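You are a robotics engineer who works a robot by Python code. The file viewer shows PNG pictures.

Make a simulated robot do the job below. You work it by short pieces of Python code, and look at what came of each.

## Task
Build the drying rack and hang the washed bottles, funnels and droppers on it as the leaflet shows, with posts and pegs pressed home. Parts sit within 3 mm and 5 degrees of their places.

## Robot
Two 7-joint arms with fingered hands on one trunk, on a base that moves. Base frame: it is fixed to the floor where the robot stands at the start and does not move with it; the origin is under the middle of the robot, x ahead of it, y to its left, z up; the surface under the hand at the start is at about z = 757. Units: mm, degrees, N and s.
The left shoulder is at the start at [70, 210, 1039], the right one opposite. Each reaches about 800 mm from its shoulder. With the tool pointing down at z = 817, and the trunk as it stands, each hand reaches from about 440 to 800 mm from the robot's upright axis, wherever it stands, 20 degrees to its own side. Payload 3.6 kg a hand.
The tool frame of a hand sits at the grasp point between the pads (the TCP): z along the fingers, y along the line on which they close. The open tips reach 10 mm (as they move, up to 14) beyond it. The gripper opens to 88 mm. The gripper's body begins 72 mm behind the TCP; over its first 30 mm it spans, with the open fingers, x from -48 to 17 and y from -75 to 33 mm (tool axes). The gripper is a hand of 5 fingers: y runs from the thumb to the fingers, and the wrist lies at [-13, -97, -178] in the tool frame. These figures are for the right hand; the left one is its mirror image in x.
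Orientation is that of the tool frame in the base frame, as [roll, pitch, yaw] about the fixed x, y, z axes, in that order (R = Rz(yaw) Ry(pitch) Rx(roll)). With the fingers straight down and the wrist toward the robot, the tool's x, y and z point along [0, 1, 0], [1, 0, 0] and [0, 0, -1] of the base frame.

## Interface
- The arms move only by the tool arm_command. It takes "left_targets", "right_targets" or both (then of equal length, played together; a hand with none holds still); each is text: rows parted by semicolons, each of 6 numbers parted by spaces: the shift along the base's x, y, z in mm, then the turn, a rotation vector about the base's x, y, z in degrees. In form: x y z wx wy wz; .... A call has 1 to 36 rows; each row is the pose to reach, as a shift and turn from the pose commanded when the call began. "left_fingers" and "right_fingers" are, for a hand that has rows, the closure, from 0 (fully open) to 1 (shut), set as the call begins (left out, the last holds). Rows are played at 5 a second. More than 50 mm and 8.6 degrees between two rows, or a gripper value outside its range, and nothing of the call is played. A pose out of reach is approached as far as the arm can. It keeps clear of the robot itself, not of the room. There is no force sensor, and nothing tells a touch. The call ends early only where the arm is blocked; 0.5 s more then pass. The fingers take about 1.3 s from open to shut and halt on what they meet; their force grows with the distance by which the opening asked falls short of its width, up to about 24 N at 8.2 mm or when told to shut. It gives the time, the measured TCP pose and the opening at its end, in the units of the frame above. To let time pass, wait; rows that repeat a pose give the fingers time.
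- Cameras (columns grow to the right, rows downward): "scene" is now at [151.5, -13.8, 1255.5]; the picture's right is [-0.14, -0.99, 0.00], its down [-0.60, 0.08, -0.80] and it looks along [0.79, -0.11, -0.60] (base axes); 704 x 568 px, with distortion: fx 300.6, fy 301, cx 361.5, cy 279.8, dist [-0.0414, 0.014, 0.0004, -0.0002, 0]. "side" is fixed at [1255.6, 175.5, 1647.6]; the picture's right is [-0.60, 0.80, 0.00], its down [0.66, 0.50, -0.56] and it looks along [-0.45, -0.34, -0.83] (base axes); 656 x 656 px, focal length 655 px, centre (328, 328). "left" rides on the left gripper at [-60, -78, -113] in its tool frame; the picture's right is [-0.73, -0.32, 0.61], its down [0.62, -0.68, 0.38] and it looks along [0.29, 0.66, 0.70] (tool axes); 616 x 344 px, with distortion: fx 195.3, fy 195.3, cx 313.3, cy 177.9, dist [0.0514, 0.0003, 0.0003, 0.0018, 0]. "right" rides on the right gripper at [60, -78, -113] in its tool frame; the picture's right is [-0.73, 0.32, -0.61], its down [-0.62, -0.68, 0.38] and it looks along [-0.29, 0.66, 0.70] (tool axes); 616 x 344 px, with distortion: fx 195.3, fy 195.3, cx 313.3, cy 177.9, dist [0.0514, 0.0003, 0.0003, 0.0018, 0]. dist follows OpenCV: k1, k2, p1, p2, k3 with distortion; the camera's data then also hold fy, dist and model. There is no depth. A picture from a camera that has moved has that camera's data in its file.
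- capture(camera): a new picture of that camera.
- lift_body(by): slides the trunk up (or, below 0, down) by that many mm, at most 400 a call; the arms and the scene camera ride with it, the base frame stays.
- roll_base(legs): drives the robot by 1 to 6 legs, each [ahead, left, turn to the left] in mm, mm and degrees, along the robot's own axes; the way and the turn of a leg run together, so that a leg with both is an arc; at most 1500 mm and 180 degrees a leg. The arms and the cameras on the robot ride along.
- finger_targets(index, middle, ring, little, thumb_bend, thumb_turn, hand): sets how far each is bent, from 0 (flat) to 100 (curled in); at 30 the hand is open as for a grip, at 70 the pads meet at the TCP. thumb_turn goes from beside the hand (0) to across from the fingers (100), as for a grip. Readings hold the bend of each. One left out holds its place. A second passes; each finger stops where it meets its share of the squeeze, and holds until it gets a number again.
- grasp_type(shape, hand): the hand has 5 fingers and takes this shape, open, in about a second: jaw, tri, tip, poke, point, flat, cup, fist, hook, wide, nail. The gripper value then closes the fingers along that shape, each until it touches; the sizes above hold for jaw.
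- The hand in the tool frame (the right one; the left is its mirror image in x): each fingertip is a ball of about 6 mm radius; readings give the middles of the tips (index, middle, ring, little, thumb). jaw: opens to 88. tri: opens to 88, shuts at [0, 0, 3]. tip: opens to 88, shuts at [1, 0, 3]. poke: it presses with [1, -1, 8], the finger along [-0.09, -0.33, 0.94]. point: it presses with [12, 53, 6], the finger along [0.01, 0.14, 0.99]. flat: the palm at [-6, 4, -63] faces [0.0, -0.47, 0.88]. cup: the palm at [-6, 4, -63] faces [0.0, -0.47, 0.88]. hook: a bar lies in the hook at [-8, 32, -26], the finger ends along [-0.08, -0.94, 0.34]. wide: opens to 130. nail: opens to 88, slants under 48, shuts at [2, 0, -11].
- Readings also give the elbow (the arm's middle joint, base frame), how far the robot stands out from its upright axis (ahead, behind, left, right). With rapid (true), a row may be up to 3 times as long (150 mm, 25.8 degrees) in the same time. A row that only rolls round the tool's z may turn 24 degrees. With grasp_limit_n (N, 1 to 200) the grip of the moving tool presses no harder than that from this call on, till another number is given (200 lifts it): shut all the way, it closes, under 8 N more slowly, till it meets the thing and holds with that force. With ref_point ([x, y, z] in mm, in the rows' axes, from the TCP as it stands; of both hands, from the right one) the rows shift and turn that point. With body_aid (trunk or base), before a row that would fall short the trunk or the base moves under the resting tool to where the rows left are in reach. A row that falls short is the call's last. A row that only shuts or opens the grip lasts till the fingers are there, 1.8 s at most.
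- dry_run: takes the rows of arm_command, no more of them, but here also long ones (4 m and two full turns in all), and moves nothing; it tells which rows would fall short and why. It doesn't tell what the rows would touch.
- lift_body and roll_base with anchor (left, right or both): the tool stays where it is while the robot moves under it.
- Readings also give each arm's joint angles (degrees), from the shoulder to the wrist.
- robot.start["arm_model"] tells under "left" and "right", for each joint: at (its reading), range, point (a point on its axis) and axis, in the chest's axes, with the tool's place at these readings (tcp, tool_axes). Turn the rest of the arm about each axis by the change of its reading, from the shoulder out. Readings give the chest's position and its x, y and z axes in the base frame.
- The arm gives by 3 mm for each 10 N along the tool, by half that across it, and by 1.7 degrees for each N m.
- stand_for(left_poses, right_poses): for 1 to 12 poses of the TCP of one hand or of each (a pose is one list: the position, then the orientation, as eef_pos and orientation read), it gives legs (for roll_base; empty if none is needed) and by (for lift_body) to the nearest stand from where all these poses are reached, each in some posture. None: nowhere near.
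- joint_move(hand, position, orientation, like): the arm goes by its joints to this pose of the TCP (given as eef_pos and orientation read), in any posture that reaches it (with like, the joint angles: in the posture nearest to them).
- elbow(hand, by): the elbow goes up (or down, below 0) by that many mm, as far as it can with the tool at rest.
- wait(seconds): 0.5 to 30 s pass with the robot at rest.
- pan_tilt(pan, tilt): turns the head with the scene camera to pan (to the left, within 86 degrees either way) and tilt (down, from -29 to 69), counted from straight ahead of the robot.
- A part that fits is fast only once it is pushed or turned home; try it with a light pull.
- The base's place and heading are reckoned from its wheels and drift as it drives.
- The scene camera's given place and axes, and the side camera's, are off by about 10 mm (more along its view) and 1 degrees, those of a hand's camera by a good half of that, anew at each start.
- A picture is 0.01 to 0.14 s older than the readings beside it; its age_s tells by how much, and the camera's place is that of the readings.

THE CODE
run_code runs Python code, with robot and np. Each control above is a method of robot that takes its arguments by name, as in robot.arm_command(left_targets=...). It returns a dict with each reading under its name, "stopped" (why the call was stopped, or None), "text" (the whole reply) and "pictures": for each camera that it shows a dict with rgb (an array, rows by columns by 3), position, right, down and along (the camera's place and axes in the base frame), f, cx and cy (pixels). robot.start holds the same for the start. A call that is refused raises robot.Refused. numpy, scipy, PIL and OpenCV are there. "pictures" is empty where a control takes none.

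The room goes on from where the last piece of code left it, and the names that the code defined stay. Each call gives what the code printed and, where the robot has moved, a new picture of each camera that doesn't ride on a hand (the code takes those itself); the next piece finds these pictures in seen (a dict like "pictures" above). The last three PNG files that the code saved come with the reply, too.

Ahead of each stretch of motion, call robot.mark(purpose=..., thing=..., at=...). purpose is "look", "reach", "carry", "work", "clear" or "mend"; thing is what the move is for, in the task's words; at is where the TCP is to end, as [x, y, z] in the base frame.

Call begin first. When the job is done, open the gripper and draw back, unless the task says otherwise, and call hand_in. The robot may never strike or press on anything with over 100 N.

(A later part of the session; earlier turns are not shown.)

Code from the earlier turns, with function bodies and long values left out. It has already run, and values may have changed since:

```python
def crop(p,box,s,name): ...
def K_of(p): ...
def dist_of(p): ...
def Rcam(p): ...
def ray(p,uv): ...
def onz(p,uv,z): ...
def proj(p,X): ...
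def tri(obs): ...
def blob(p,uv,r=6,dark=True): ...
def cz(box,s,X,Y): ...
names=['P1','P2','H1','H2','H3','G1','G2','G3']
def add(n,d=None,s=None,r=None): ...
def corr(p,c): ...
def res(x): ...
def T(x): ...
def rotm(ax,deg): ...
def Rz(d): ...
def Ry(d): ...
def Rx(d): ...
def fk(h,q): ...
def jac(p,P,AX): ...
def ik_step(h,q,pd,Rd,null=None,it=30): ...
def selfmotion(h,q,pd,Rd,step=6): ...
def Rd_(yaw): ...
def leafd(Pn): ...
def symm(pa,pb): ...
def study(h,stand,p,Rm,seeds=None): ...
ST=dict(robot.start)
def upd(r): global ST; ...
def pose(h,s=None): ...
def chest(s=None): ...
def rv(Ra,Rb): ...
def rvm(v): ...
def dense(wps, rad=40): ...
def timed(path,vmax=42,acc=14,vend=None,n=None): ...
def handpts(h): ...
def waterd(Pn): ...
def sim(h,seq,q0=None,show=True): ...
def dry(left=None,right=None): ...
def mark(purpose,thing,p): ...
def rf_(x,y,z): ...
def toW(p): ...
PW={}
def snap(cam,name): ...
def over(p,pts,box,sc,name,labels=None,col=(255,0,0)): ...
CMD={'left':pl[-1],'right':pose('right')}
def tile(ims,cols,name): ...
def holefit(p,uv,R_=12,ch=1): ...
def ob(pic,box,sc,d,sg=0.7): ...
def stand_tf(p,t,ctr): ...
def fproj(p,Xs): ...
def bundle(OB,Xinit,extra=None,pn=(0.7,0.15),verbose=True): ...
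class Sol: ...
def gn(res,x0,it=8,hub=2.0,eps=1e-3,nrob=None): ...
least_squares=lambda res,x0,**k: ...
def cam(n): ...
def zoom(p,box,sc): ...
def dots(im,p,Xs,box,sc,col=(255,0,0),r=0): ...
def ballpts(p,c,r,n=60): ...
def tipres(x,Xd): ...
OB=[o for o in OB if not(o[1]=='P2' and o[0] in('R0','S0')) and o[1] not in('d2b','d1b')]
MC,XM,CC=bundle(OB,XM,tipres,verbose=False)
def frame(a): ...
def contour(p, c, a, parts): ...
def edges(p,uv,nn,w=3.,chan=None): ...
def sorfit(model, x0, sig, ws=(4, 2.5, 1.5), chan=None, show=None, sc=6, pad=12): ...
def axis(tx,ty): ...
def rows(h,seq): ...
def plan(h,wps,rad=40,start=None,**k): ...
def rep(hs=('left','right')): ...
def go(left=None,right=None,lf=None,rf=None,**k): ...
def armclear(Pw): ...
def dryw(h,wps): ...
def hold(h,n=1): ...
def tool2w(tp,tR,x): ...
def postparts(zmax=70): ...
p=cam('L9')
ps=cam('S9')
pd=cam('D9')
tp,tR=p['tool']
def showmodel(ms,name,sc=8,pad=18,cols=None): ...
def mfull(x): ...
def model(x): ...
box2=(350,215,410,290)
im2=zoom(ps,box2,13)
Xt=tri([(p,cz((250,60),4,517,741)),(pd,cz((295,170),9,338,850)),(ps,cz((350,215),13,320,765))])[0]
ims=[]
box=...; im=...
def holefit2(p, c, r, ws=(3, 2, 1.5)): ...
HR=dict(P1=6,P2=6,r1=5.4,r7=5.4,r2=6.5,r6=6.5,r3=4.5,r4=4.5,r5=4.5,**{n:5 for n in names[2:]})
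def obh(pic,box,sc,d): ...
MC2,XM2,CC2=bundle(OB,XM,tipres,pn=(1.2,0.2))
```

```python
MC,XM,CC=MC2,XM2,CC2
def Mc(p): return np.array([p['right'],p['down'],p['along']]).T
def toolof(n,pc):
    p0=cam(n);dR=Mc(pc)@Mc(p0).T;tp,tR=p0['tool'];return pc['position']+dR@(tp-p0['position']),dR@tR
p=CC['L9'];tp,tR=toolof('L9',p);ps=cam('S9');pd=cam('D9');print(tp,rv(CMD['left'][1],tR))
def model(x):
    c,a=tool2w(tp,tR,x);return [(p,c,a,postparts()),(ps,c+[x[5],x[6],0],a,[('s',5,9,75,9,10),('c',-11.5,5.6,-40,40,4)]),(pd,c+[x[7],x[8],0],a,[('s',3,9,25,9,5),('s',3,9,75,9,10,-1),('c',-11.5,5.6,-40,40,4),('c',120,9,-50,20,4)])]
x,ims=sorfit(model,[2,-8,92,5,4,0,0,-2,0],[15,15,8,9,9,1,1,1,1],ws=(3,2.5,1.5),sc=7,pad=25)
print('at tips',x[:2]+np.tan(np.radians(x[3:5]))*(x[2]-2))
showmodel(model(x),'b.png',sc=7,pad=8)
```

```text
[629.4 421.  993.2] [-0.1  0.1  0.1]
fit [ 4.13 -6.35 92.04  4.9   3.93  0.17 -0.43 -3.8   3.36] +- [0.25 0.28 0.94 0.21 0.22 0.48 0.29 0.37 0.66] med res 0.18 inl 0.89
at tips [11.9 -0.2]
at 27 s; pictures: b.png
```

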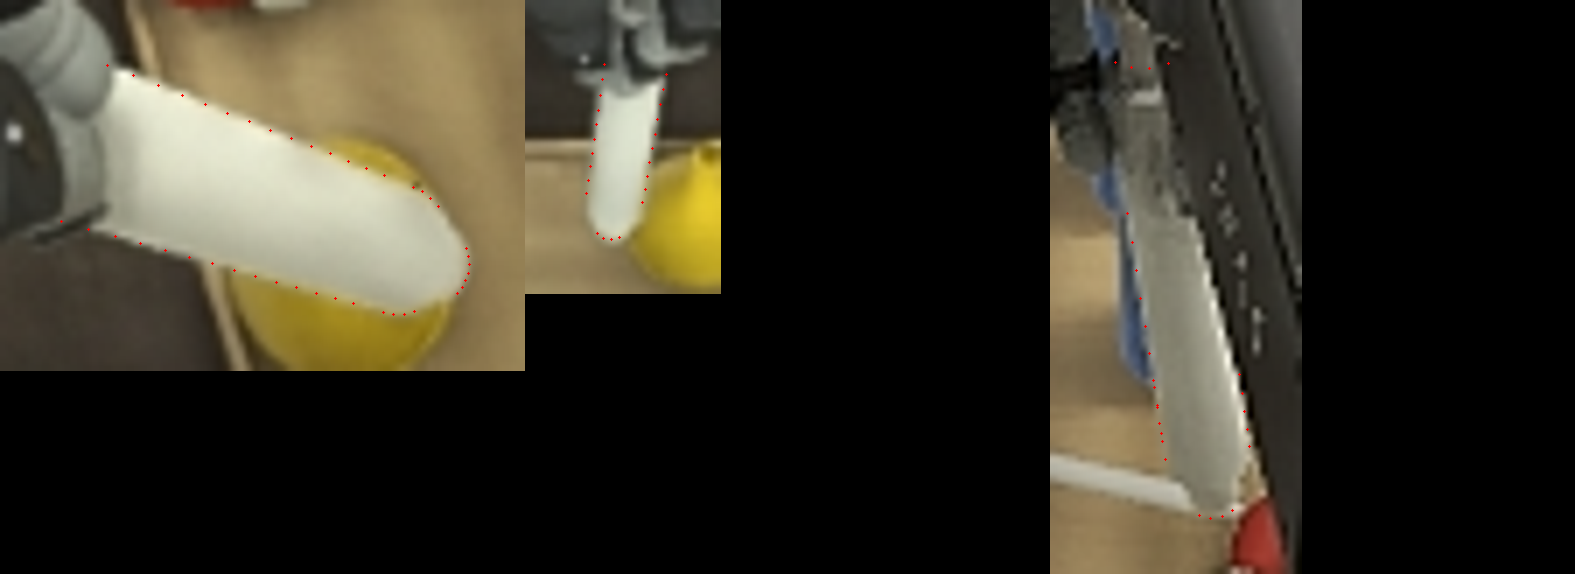

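```python
def model(x):
    c,a=tool2w(tp,tR,x);return [(p,c,a,[('s',8,x[5],70,x[5],14)]),(pd,c,a,[('s',3,9,25,9,5),('s',3,9,75,9,10,-1)])]
x,ims=sorfit(model,[-1,-13,88,6,6,9],[15,15,.1,9,9,1],ws=(4,3,2.5,1.5),sc=7,pad=25)
print('at tips',x[:2]+np.tan(np.radians(x[3:5]))*(x[2]-2))
c,a=tool2w(tp,tR,x)
showmodel([(q,c,a,postparts()+[('c',120,9,-50,50,6)]) for q in(p,ps,pd)],'b.png',sc=5,pad=6)
print(pd['position'],ps['position'],p['position'])
```

```text
fit [  0.96 -10.03  88.     5.8    5.16   8.78] +- [0.18 0.26 0.1  0.29 0.39 0.06] med res 0.17 inl 0.94
at tips [ 9.7 -2.3]
[ 677.8 1063.8 1648.5] [ 336.6  453.9 1503.3] [ 564.9  483.7 1101.4]
at 27 s; pictures: b.png
```

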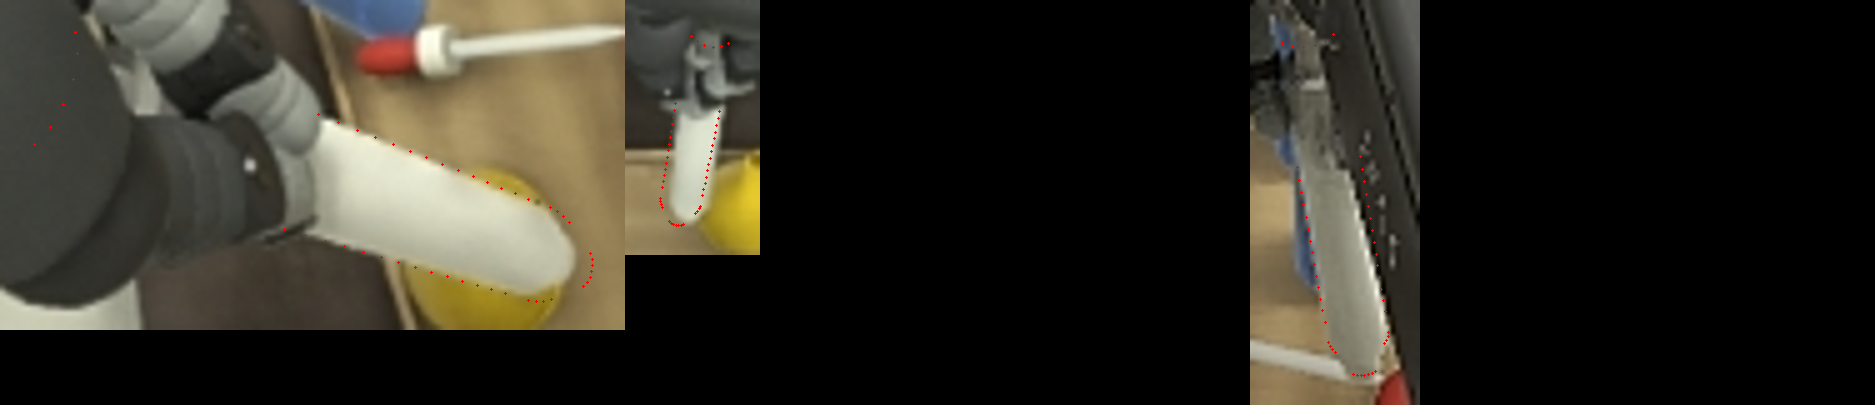

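```python
print([(n,PW[n]['age_s']) for n in('L9','D9','S9','D10','L10')])
upd(robot.wait(seconds=0.5));rep(['left']);print(ST['left_fingertips'])
snap('left','L11');snap('side','D11');snap('scene','S11')
box=(265,160,400,270);box2=(295,170,365,280)
tile([zoom(PW[n],box,5) for n in('L9','L11')]+[zoom(PW[n],box2,5) for n in('D9','D11')],2,'a.png')
```

```text
[('L9', 0.05), ('D9', 0.087), ('S9', 0.049), ('D10', 0.087), ('L10', 0.05)]
left [630.7 421.7 993.1] err [ 0.7  1.7 -1.9] [0.  0.  0.2] open 0.3 q [ 60  42 -84 116  60 -50   6] elbow [ 570  808 1206] leaf 152
t 27.7 chest z 1327.0 stopped None
[[-4.2, -6.5, -0.1], [10.3, 11.4, 6.0], [23.1, -0.9, 0.1], [36.0, -0.4, -9.9], [1.6, -11.3, 3.1]]
at 28 s; pictures: scene, side, a.png
```

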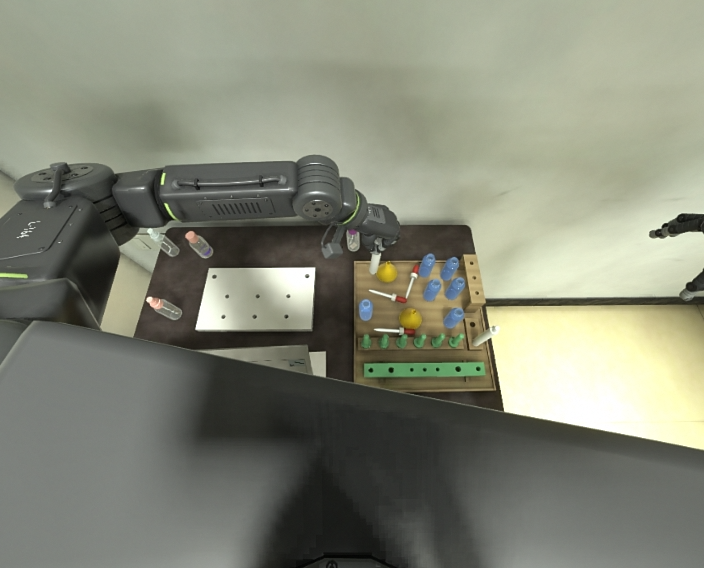

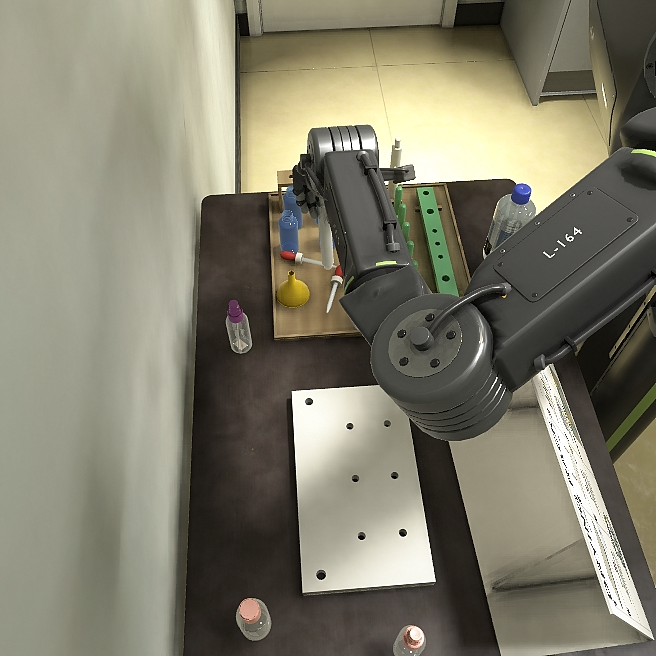

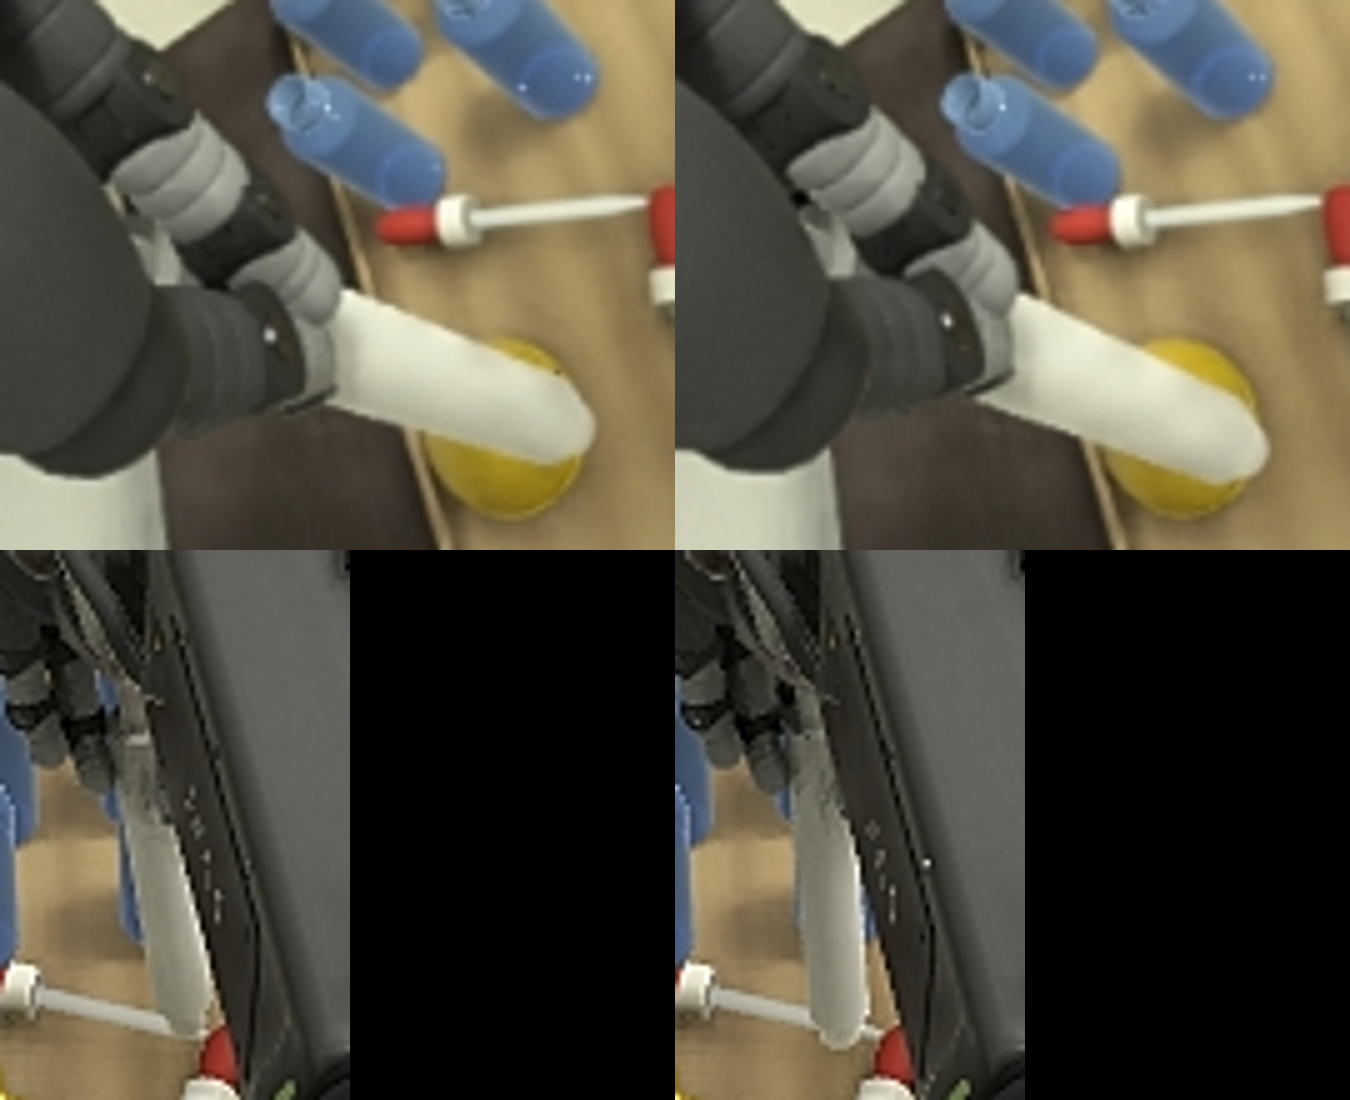

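```python
def tcp_for(pt,Rm,off): return np.array(pt,float)-Rm@np.array(off,float)
Rp=Rd_(-75);hov=tcp_for(XM['P2']+[0,0,26],Rp,(7,-4,108))
pl=plan('left',[(np.r_[hov[0],hov[1]-40,975],Rp),(hov,Rp)],rad=50,vmax=40)
sim('left',pl);go(left=pl);print(ST['left_fingertips'])
snap('left','L12');snap('side','D12');snap('scene','S12')
crop(PW['L12'],(230,130,616,344),4,'a.png')
```

```text
left n 14 fails [] clear arm/hand/water/wall [145. 126. 298. 141.] q [  46.   82.  -86.   81.  141.  -46. -102.] elbow [ 429.  947. 1281.]
left [667.8 846.6 915. ] err [1.2 0.5 0. ] [-0.1 -0.   0. ] open 0.3 q [  43   82  -82   81  140  -46 -101] elbow [ 429  949 1279] leaf 143
t 31.8 chest z 1327.0 stopped None
[[-3.8, -5.2, -0.4], [9.9, 10.7, 5.2], [23.1, -0.9, 0.1], [36.0, -0.4, -9.9], [1.5, -9.8, 3.2]]
at 32 s; pictures: scene, side, a.png
```

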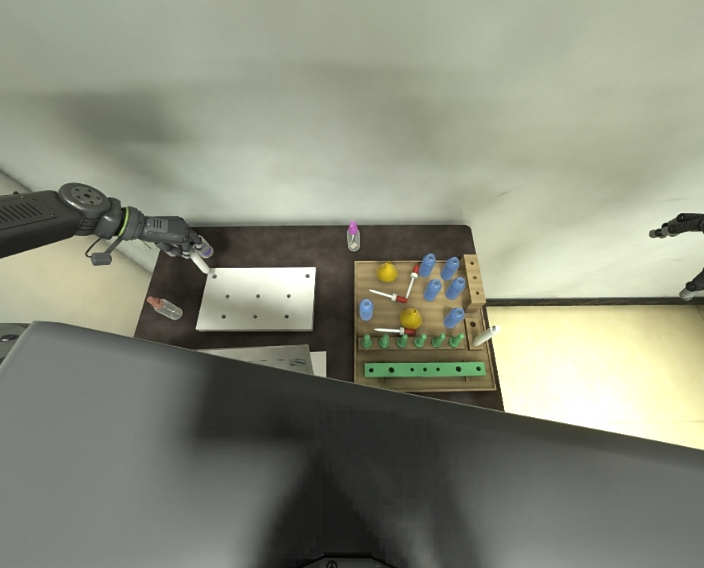

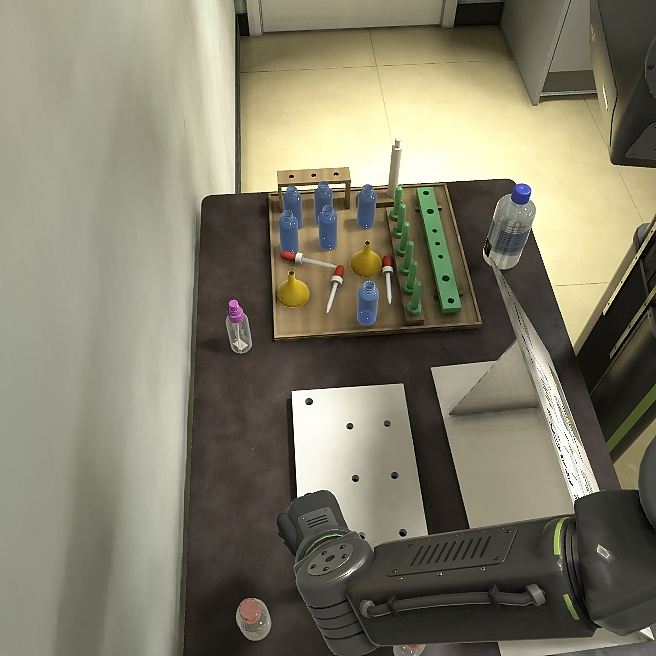

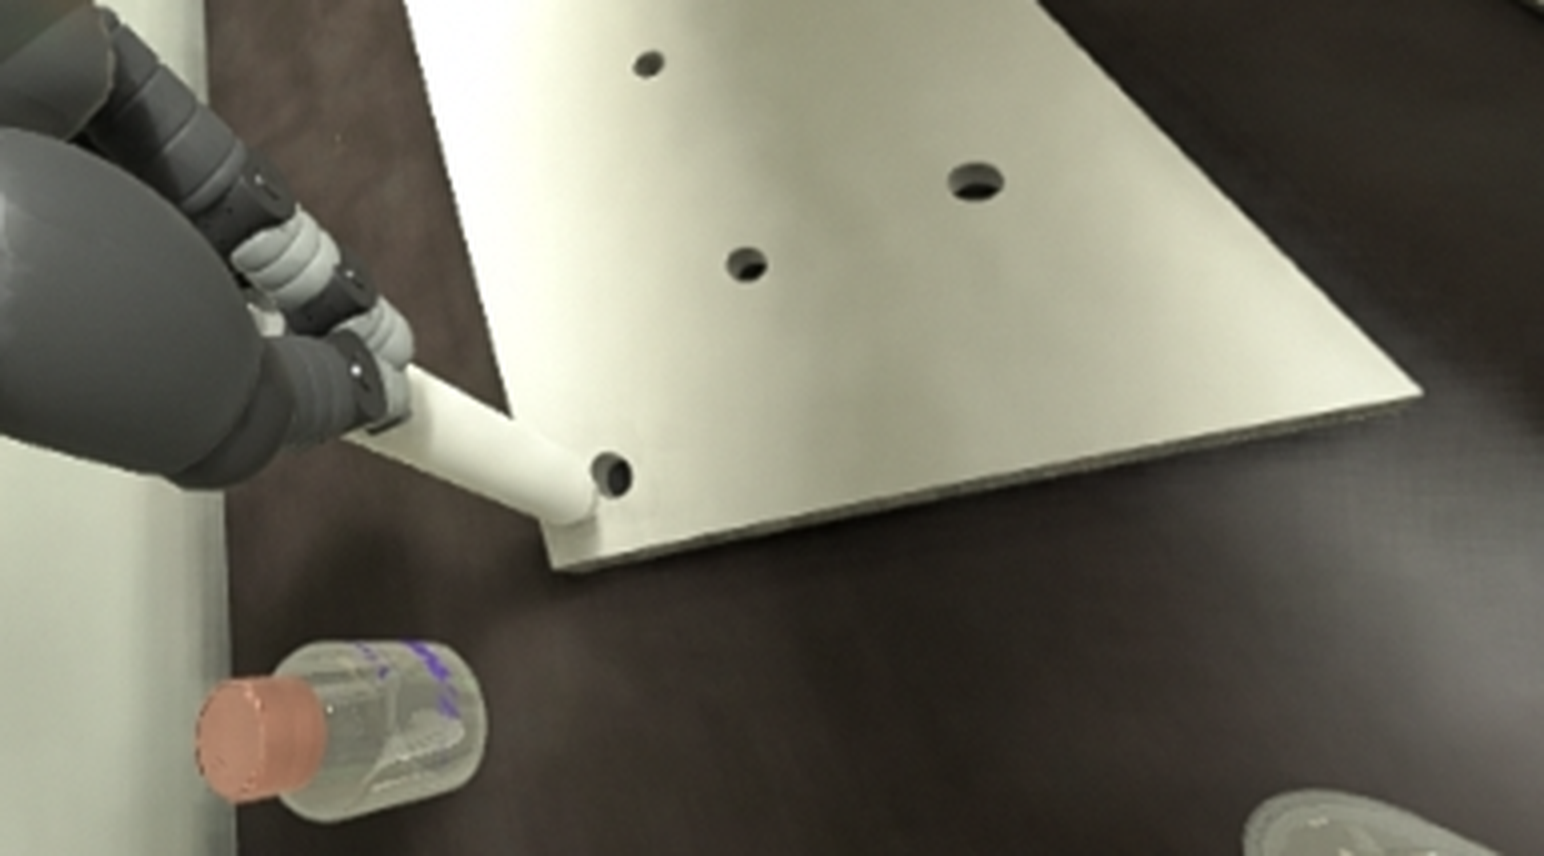

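```python
go(left=hold('left',3),grasp_limit_n=10);print(ST['left_fingertips'])
snap('left','L13')
upd(robot.wait(seconds=0.5));print(ST['left_fingertips']);snap('left','L14');snap('scene','S14')
box=(275,180,405,280);tile([zoom(PW[n],box,5) for n in('L12','L13','L14')],3,'a.png')
```

```text
left [667.8 846.5 915. ] err [1.3 0.5 0. ] [-0.1 -0.   0. ] open 0.3 q [  43   82  -82   81  140  -46 -101] elbow [ 429  949 1279] leaf 143
t 32.8 chest z 1327.0 stopped None
[[-3.9, -3.9, 1.2], [11.3, 10.3, 5.0], [24.2, 0.9, 0.7], [36.0, -0.4, -9.9], [1.2, -10.8, 2.4]]
[[-3.9, -3.9, 1.2], [11.3, 10.3, 5.0], [24.2, 0.3, 1.4], [36.0, -0.4, -9.9], [1.2, -10.8, 2.4]]
at 33 s; pictures: scene, side, a.png
```

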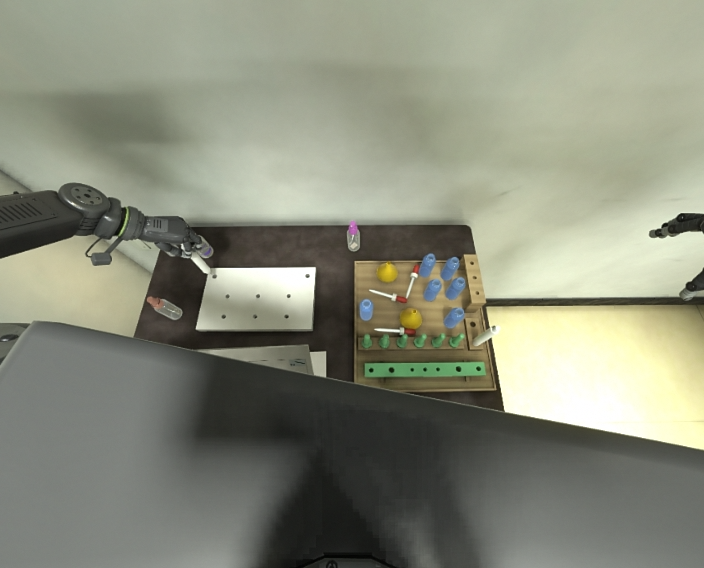

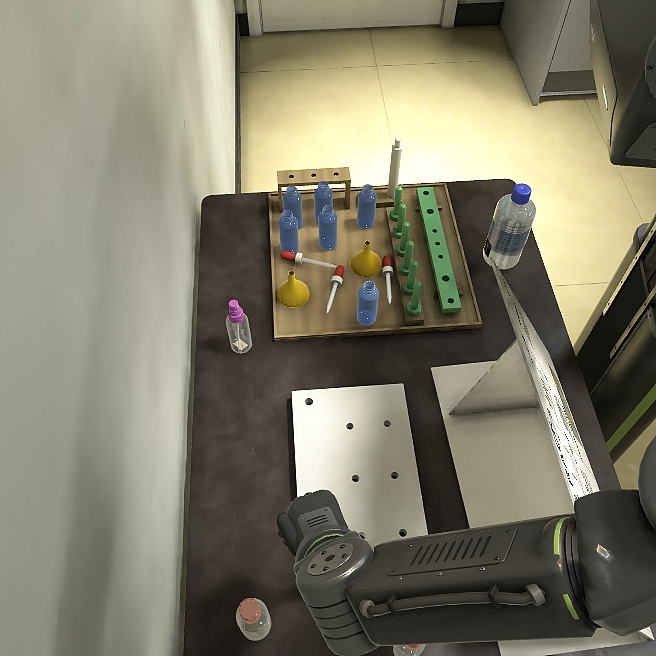

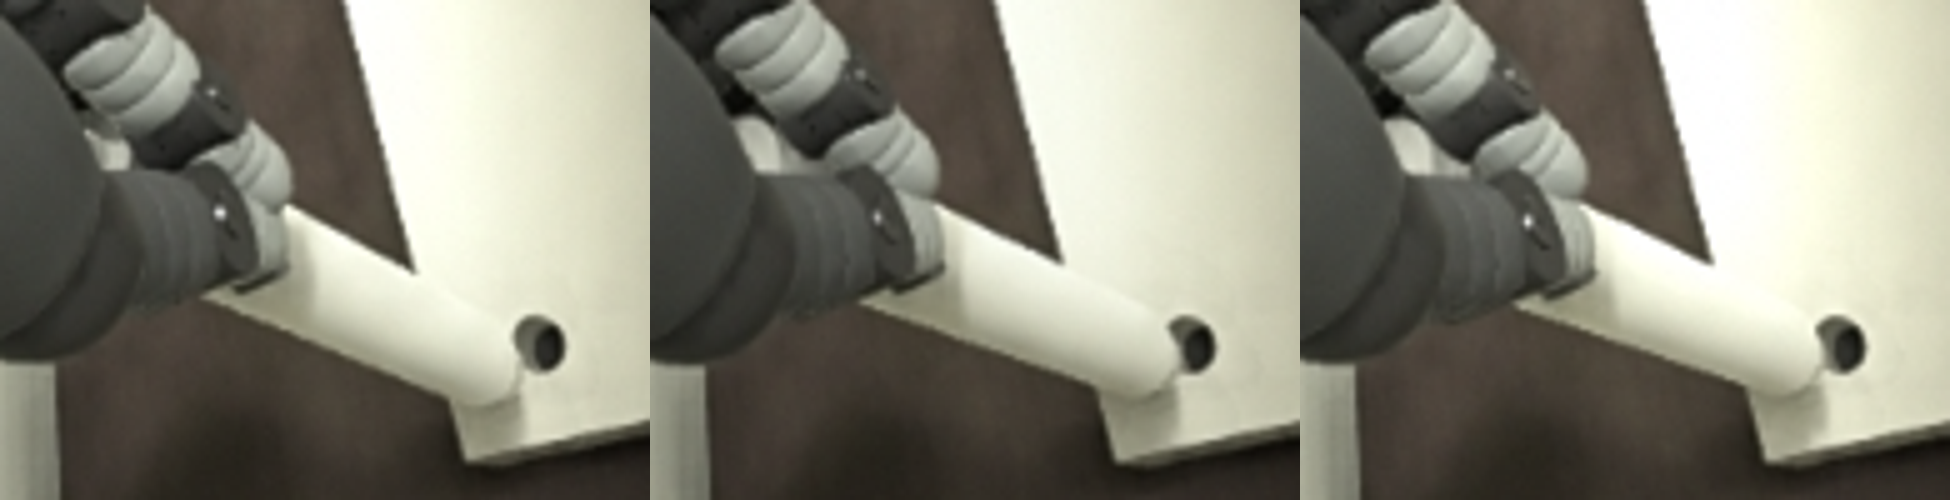

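```python
def localize(n,obs,pn=(1.0,0.2),verbose=True):
    # obs: list of (Xworld, uv, sigma); refine this picture's pose against the map
    p0=cam(n);Xs=np.array([o[0] for o in obs]);uv=np.array([o[1] for o in obs]);sg=np.array([o[2] for o in obs])
    def res(x): return np.r_[((fproj(corr(p0,x),Xs)-uv)/sg[:,None]).ravel(),x/([pn[0]]*3+[pn[1]]*3)]
    so=gn(res,np.zeros(6),nrob=2*len(obs));pc=corr(p0,so.x)
    if verbose:
        with np.printoptions(precision=2): print(n,'loc',so.x,'res',np.abs(fproj(pc,Xs)-uv).max(1))
    return pc
def holeobs(n,hs,ws=(5,3,2,1.5)):
    p_=cam(n);o=[]
    for h in hs:
        uv,x,rs,dr=holefit2(p_,XM[h],HR[h],ws);o.append((XM[h],uv,0.25));print(h,x[:2]-XM[h][:2],round(rs,2),round(dr,2),end='; ')
    print();return o
o12=holeobs('L12',['P2','H3','H2','G3']);oS=holeobs('S14',['P2','P1','H3','H2','H1','G1','G2','G3','r1','r7'],ws=(2,1.5))
pL=localize('L12',o12);p=dict(pL,rgb=PW['L14']['rgb']);ps=localize('S14',oS);tp,tR=toolof('L12',pL);print(tp)
def stretch(im,lo=120,hi=255): return np.clip((im.astype(float)-lo)/(hi-lo)*255,0,255).astype(np.uint8)
def model(x):
    c,a=tool2w(tp,tR,x);return [(p,c,a,[('s',45,9,75,9,8,1),('s',45,9,75,9,8,-1),('s',5,9,40,9,6,1),('s',5,9,40,9,6,-1),('c',0,9,-85,85,10)]),(ps,c,a,[('s',5,9,75,9,10)])]
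x,ims=sorfit(model,[9,-3,100,0,0],[15,15,8,9,9],ws=(3,2.5,1.5))
c,a=tool2w(tp,tR,x);print('pin',c-12*a,'hole',XM['P2'])
showmodel([(q,c,a,postparts()) for q in(p,ps)],'a.png',sc=9,pad=14)
tile([stretch(zoom(p,(355,228,400,273),16)),stretch(zoom(ps,(192,255,222,285),24),60)],2,'b.png')
```

```text
P2 [0.  1.6] 0.1 -0.02; H3 [-0.   1.4] 0.03 0.06; H2 [-0.1  1.7] 0.04 -0.12; G3 [0.  1.8] 0.07 0.17; 
P2 [ 0.2 -0.6] 0.06 -0.47; P1 [ 0.3 -0.6] 0.06 -0.63; H3 [-0.1 -0.9] 0.09 -0.4; H2 [ 0.2 -0.6] 0.04 -0.15; H1 [ 0.1 -0.5] 0.1 -0.33; G1 [-0.  -0.5] 0.13 -0.55; G2 [ 0.  -0.6] 0.18 -0.4; G3 [-0.  -0.6] 0.06 -0.21; r1 [-0.5 -0.2] 0.08 -0.4; r7 [-0.7 -0.1] 0.06 -0.75; 
L12 loc [-0.11 -0.78  0.66 -0.08  0.05  0.11] res [0.05 0.13 0.05 0.16]
S14 loc [ 0.01 -0.14 -0.01 -0.01  0.04  0.06] res [0.05 0.16 0.09 0.07 0.06 0.   0.03 0.07 0.03 0.19]
[667.8 845.4 915. ]
fit [ 7.91 -8.72 98.68  0.95  1.48] +- [0.32 0.29 1.   0.37 0.36] med res 0.25 inl 0.78
pin [672.9 855.7 804.3] hole [672.3 851.7 781. ]
at 33 s; pictures: a.png, b.png
```

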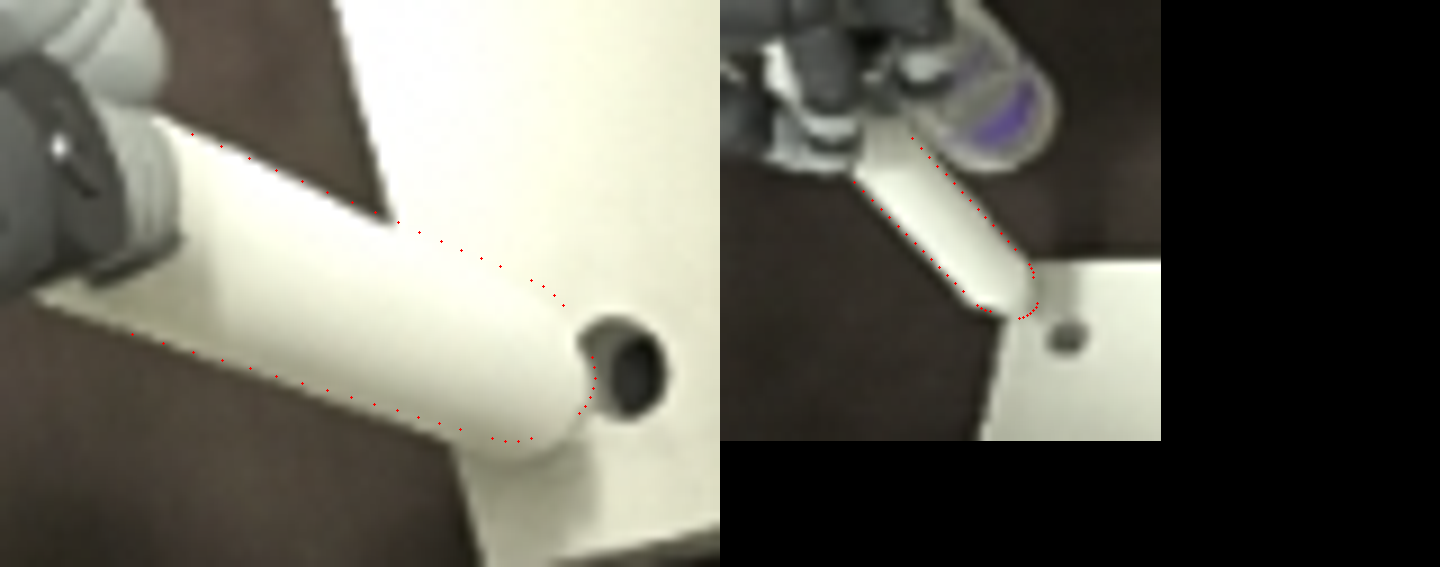

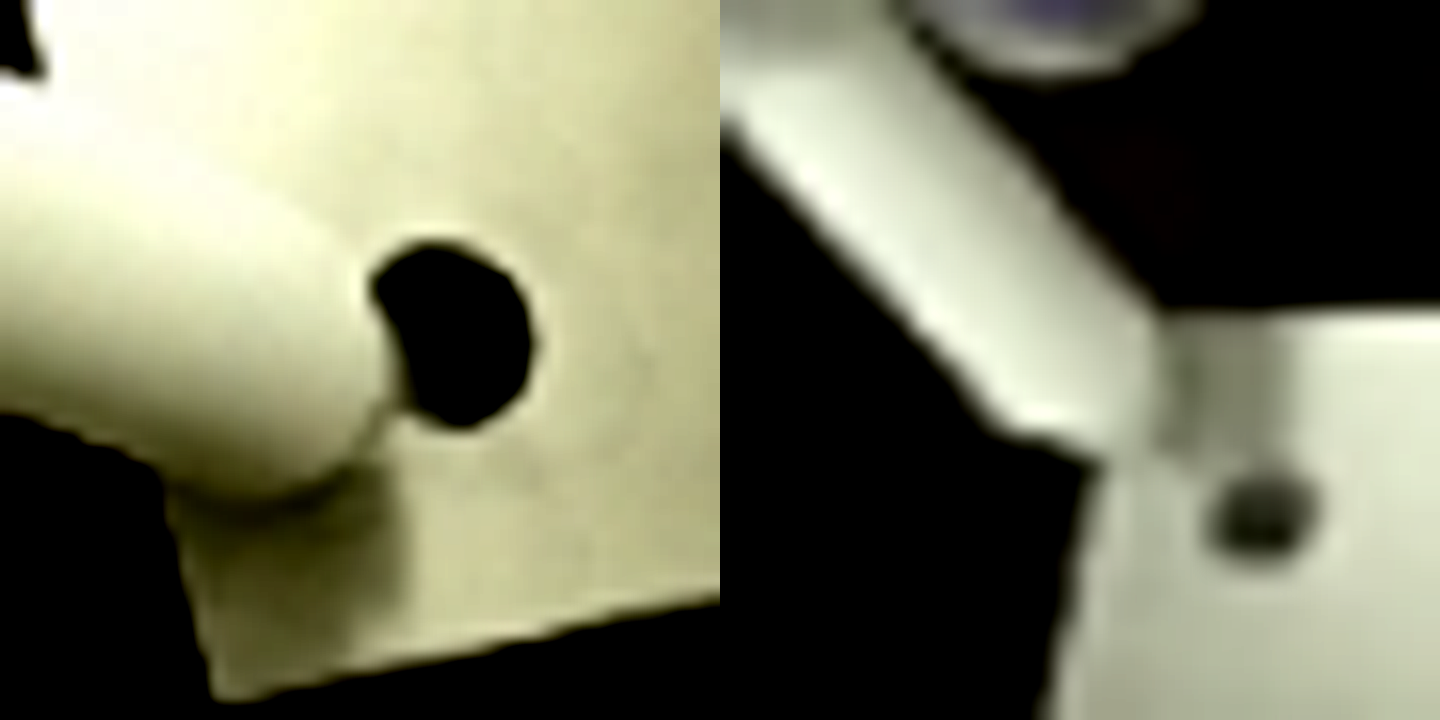

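```python
Xb,rs=tri([(p,cz((355,228),16,255,366)),(ps,cz((192,255),24,360,371))]);print(Xb,rs,tR.T@(Xb-tp))
def model(x):
    c,a=tool2w(tp,tR,x);return [(p,c,a,[('s',55,x[5],80,x[5],10,1),('s',25,x[5],80,x[5],14,-1)]),(ps,c,a,[('s',8,x[6],75,x[6],12)])]
x,ims=sorfit(model,np.r_[tR.T@(Xb-tp),0,2,9,9],[.7,.7,.1,9,9,.5,.7],ws=(2.5,1.5))
c,a=tool2w(tp,tR,x);print('pin',c-12*a,'hole',XM['P2'],a*57.3,'at tips',x[:2]+np.tan(np.radians(x[3:5]))*(x[2]-2))
showmodel(model(x)+[(q,c,a,postparts()) for q in(p,ps)],'a.png',sc=9,pad=10,cols=2)
```

```text
[674.6 858.  813.3] [0.08797048293850347, 0.08797048293849234] [  9.9 -10.8 101.6]
fit [  9.1  -10.12 101.62   0.07   2.91   9.09   9.09] +- [0.32 0.28 0.1  0.35 0.33 0.07 0.16] med res 0.07 inl 1.00
pin [673.8 857.7 801.3] hole [672.3 851.7 781. ] [ 0.8 -2.6 57.3] at tips [ 9.2 -5.1]
at 33 s; pictures: a.png
```

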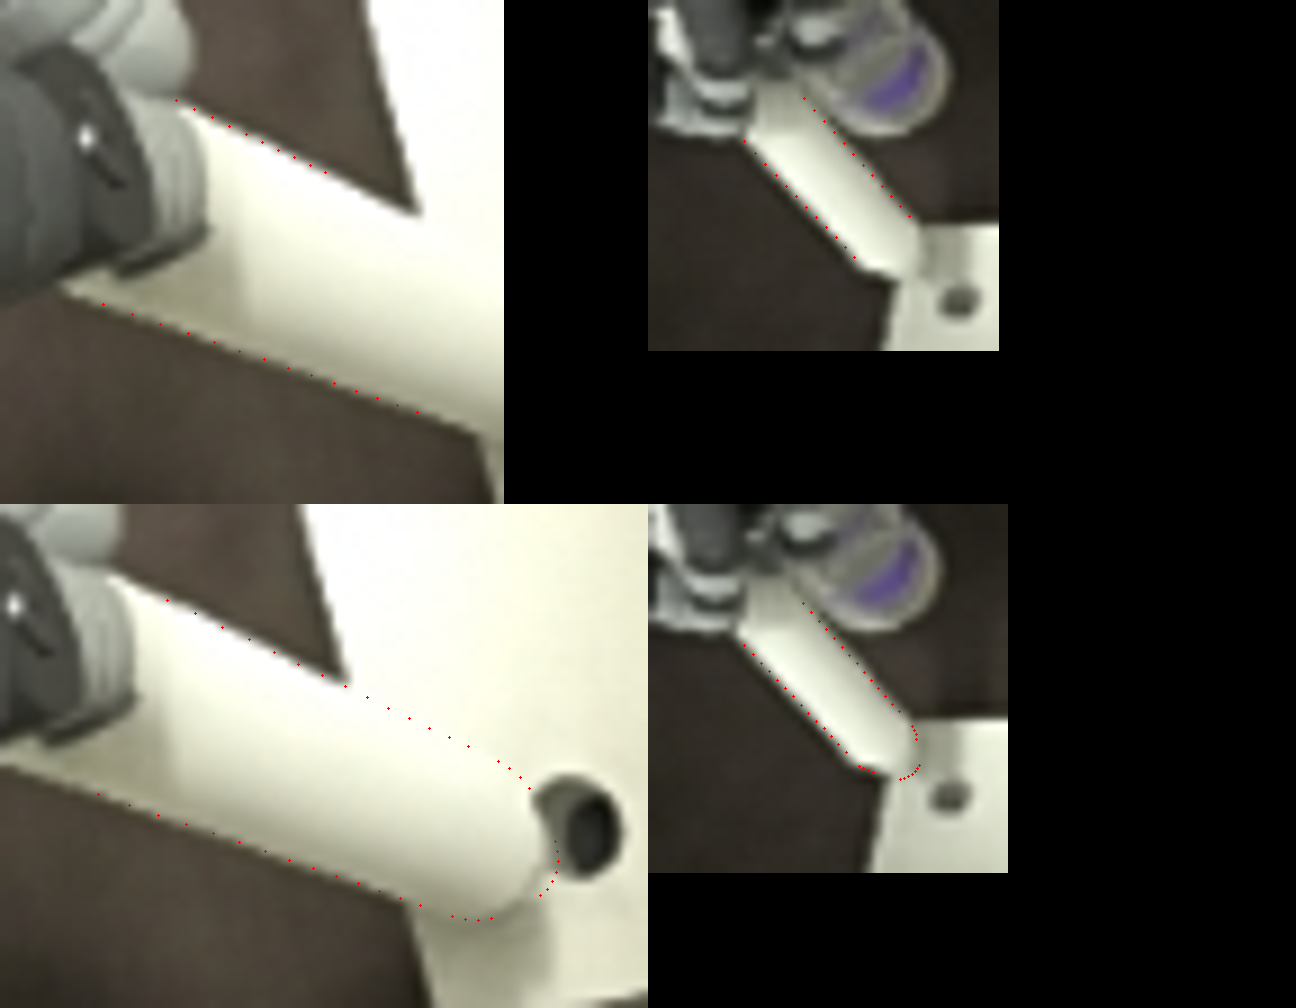

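```python
def align(a,b):
    a=a/np.linalg.norm(a);b=b/np.linalg.norm(b);v=np.cross(a,b);s=np.linalg.norm(v)
    return np.eye(3) if s<1e-9 else rotm(v,np.degrees(np.arctan2(s,a@b)))
UP=np.array([0,0,1.])
def moved(h,pt,a,pt2,a2=UP):
    dR=align(a,a2);return np.array(pt2,float)+dR@(CMD[h][0]-pt),dR@CMD[h][1]
pin=c-12*a+[0.3,0.2,0];t=moved('left',pin,a,XM['P2']+[0,0,4.5])
go(left=plan('left',[t],vmax=10,acc=5));print(ST['left_fingertips'])
xprev=x.copy()
snap('left','L15');snap('scene','S15')
p=localize('L15',holeobs('L15',['H3','H2','G3']));ps=localize('S15',holeobs('S15',['P1','H3','H2','H1','G1','G2','G3'],ws=(2,1.5)));tp,tR=toolof('L15',p)
def model(x):
    c,a=tool2w(tp,tR,x);return [(p,c,a,[('s',60,9.09,85,9.09,10,1),('s',38,9.09,85,9.09,14,-1)]),(ps,c,a,[('s',20,9.09,75,9.09,12)])]
x,ims=sorfit(model,xprev[:5],[2,2,.1,3,3],ws=(2.5,1.5))
c,a=tool2w(tp,tR,x);print('pin',c-12*a,'hole',XM['P2'],a*57.3)
showmodel([(q,c,a,postparts()) for q in(p,ps)],'a.png',sc=9,pad=14)
uv=fproj(p,XM['P2'])[0].round().astype(int)
tile([stretch(zoom(p,(uv[0]-28,uv[1]-24,uv[0]+17,uv[1]+21),16),70),stretch(zoom(ps,(196,258,226,288),24),60)],2,'b.png')
```

```text
left [663.9 845.  899.1] err [ 0.8  0.  -0.3] [-0.1  0.1  0. ] open 0.3 q [  39   81  -82   78  147  -46 -108] elbow [ 429  948 1268] leaf 131
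t 34.6 chest z 1327.0 stopped None
[[-3.9, -3.9, 1.2], [9.5, 10.1, 5.4], [24.2, 0.3, 1.4], [36.0, -0.4, -9.9], [1.6, -9.9, 4.3]]
H3 [-0.6 -1.2] 0.04 0.1; H2 [-0.6 -1.5] 0.06 0.01; G3 [-0.9 -1. ] 0.06 0.19; 
L15 loc [ 0.07  0.69  0.41  0.12  0.01 -0.03] res [0.1  0.05 0.11]
P1 [ 0.4 -0.6] 0.07 -0.63; H3 [ 0. -1.] 0.08 -0.39; H2 [ 0.2 -0.7] 0.04 -0.13; H1 [ 0.2 -0.6] 0.11 -0.33; G1 [ 0.1 -0.6] 0.15 -0.6; G2 [ 0.  -0.7] 0.19 -0.45; G3 [ 0.  -0.7] 0.08 -0.22; 
S15 loc [-0.04  0.01 -0.01  0.01  0.04 -0.02] res [0.07 0.09 0.04 0.02 0.03 0.04 0.03]
fit [  8.61  -8.2  101.62  -0.1    3.43] +- [0.41 0.4  0.1  0.4  0.42] med res 0.09 inl 0.98
pin [672.  851.3 784.5] hole [672.3 851.7 781. ] [ 0.  -0.7 57.4]
at 35 s; pictures: scene, side, a.png, b.png
```

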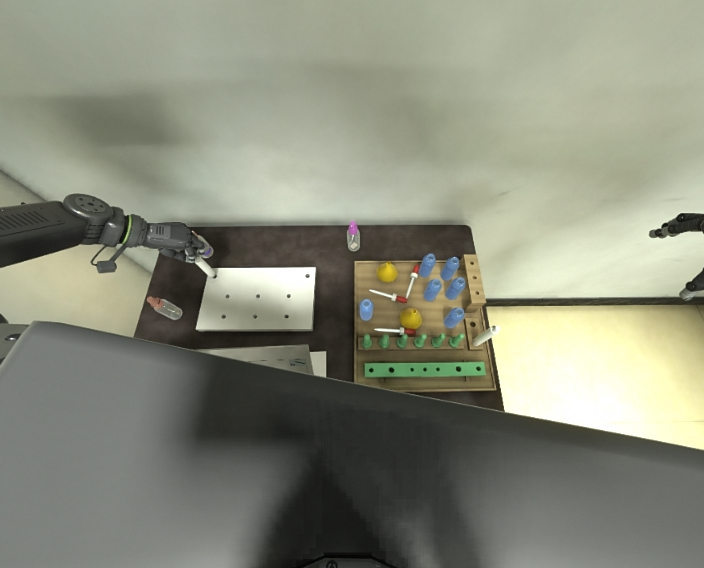

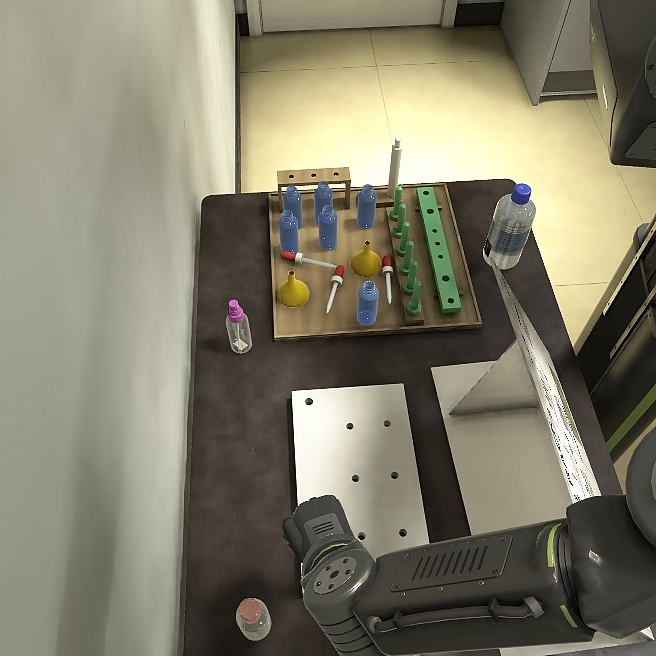

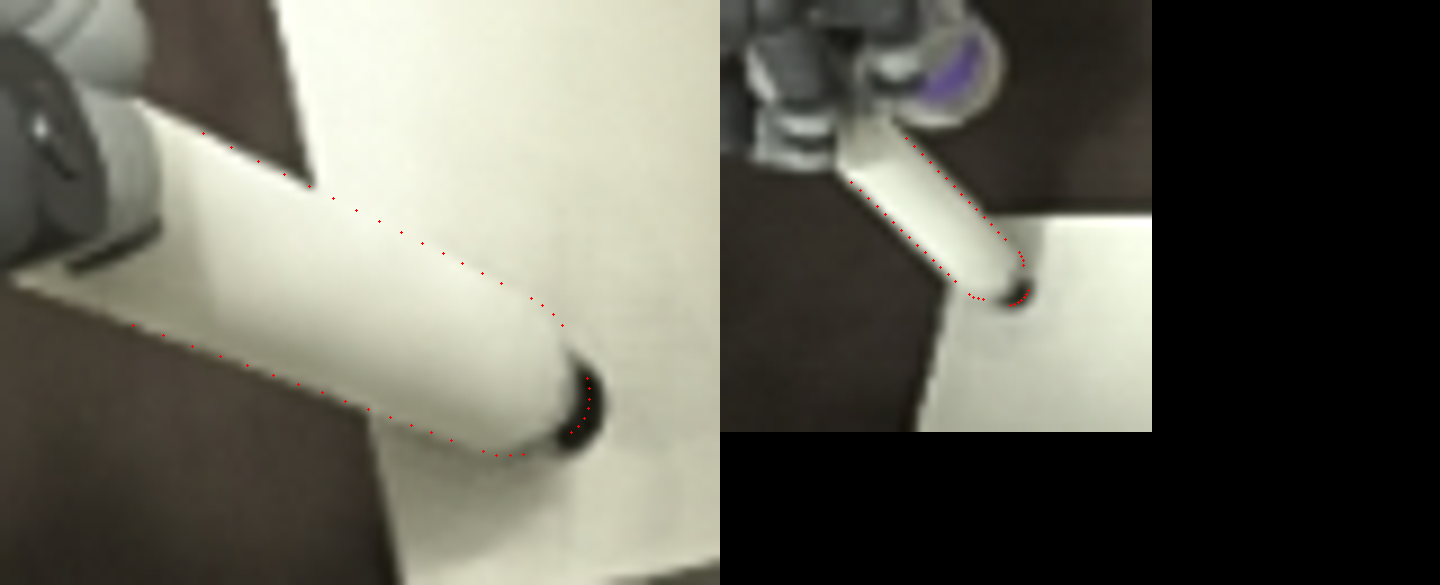

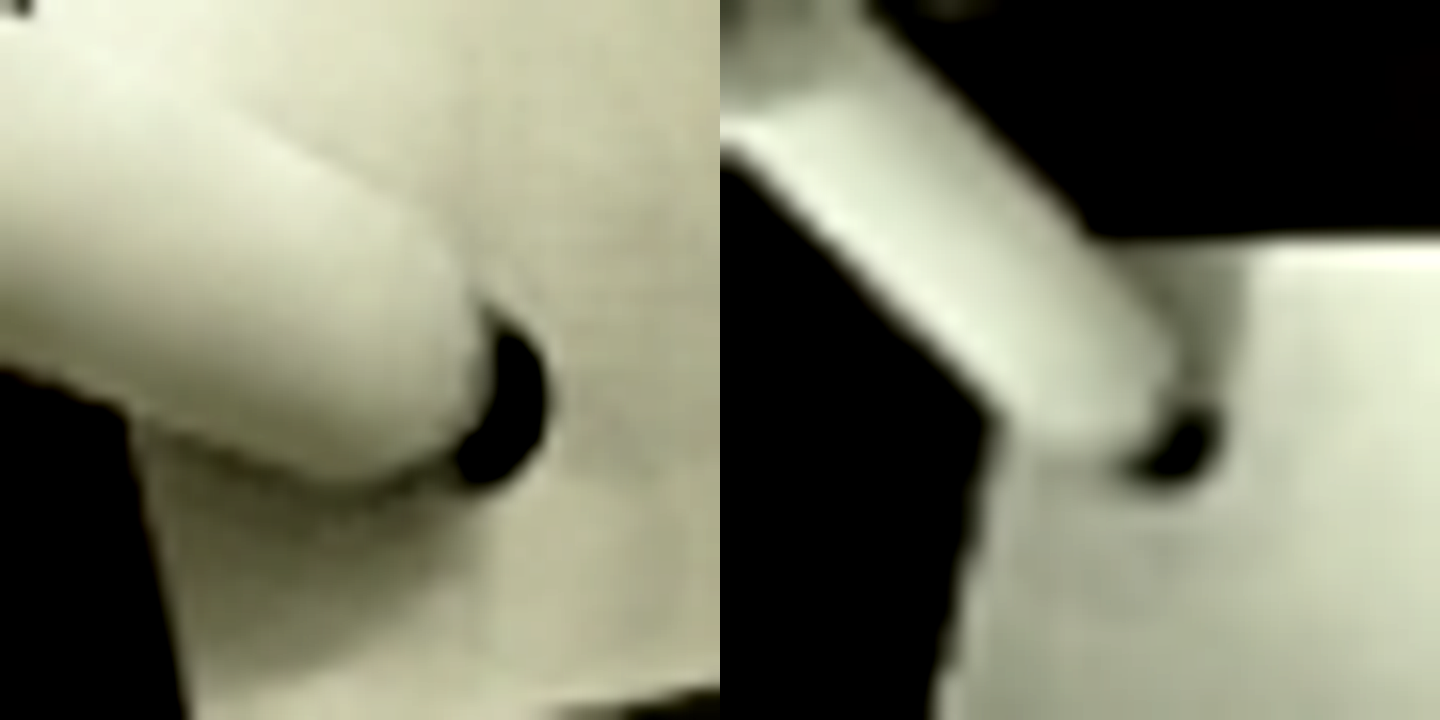

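```python
mark('work','post',CMD['left'][0]-[0,0,16])
def shift(h,d,n=1,start=None):
    p0,R0_=start or CMD[h];return [(p0+np.array(d,float)*(i+1)/n,R0_) for i in range(n)]
go(left=shift('left',[0.3,0.3,-11],5));print(ST['left_fingertips'])
def look_post(k,hole,xprev,hs=('H3','H2','G3')):
    snap('left','L%d'%k);snap('scene','S%d'%k)
    p=localize('L%d'%k,holeobs('L%d'%k,hs));ps=corr(cam('S%d'%k),np.array([0,0,0,0.01,0.04,0]));tp,tR=toolof('L%d'%k,p)
    def model(x):
        c,a=tool2w(tp,tR,x);return [(p,c,a,[('s',68,9.09,88,9.09,8,1),('s',45,9.09,85,9.09,14,-1),('c',0,9,-85,-30,5)]),(ps,c,a,[('s',30,9.09,75,9.09,12)])]
    x,ims=sorfit(model,xprev[:5],[2,2,.1,3,3],ws=(2.5,1.5))
    c,a=tool2w(tp,tR,x);print('end',c,'hole',XM[hole],a*57.3,'tcp',tp)
    showmodel([(q,c,a,postparts()) for q in(p,ps)],'a.png',sc=8,pad=24)
    uv=fproj(p,XM[hole])[0].round().astype(int)
    tile([stretch(zoom(p,(uv[0]-28,uv[1]-24,uv[0]+17,uv[1]+21),12),70),stretch(zoom(ps,(196,258,226,288),18),60)],2,'b.png')
    return x
x=look_post(16,'P2',x)
```

```text
left [663.2 845.5 888.5] err [-0.3  0.2  0.1] [-0.1  0.   0. ] open 0.3 q [  38   79  -82   76  148  -46 -110] elbow [ 431  942 1265] leaf 124
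t 36.1 chest z 1327.0 stopped None
[[-4.9, -5.0, 0.7], [9.1, 9.9, 5.0], [24.2, 0.3, 1.4], [36.0, -0.4, -9.9], [1.8, -10.9, 3.2]]
H3 [ 0.4 -0.2] 0.05 0.14; H2 [0.4 0.2] 0.08 -0.05; G3 [0.5 0.2] 0.05 0.18; 
L16 loc [ 0.06 -0.1  -0.33  0.   -0.04  0.07] res [0.22 0.06 0.14]
fit [ 11.36  -8.13 101.6   -0.83   2.18] +- [0.36 0.2  0.1  0.34 0.25] med res 0.11 inl 0.96
end [673.  851.7 786.8] hole [672.3 851.7 781. ] [-1.   0.4 57.3] tcp [662.8 845.7 888.6]
at 36 s; pictures: scene, side, a.png, b.png
```

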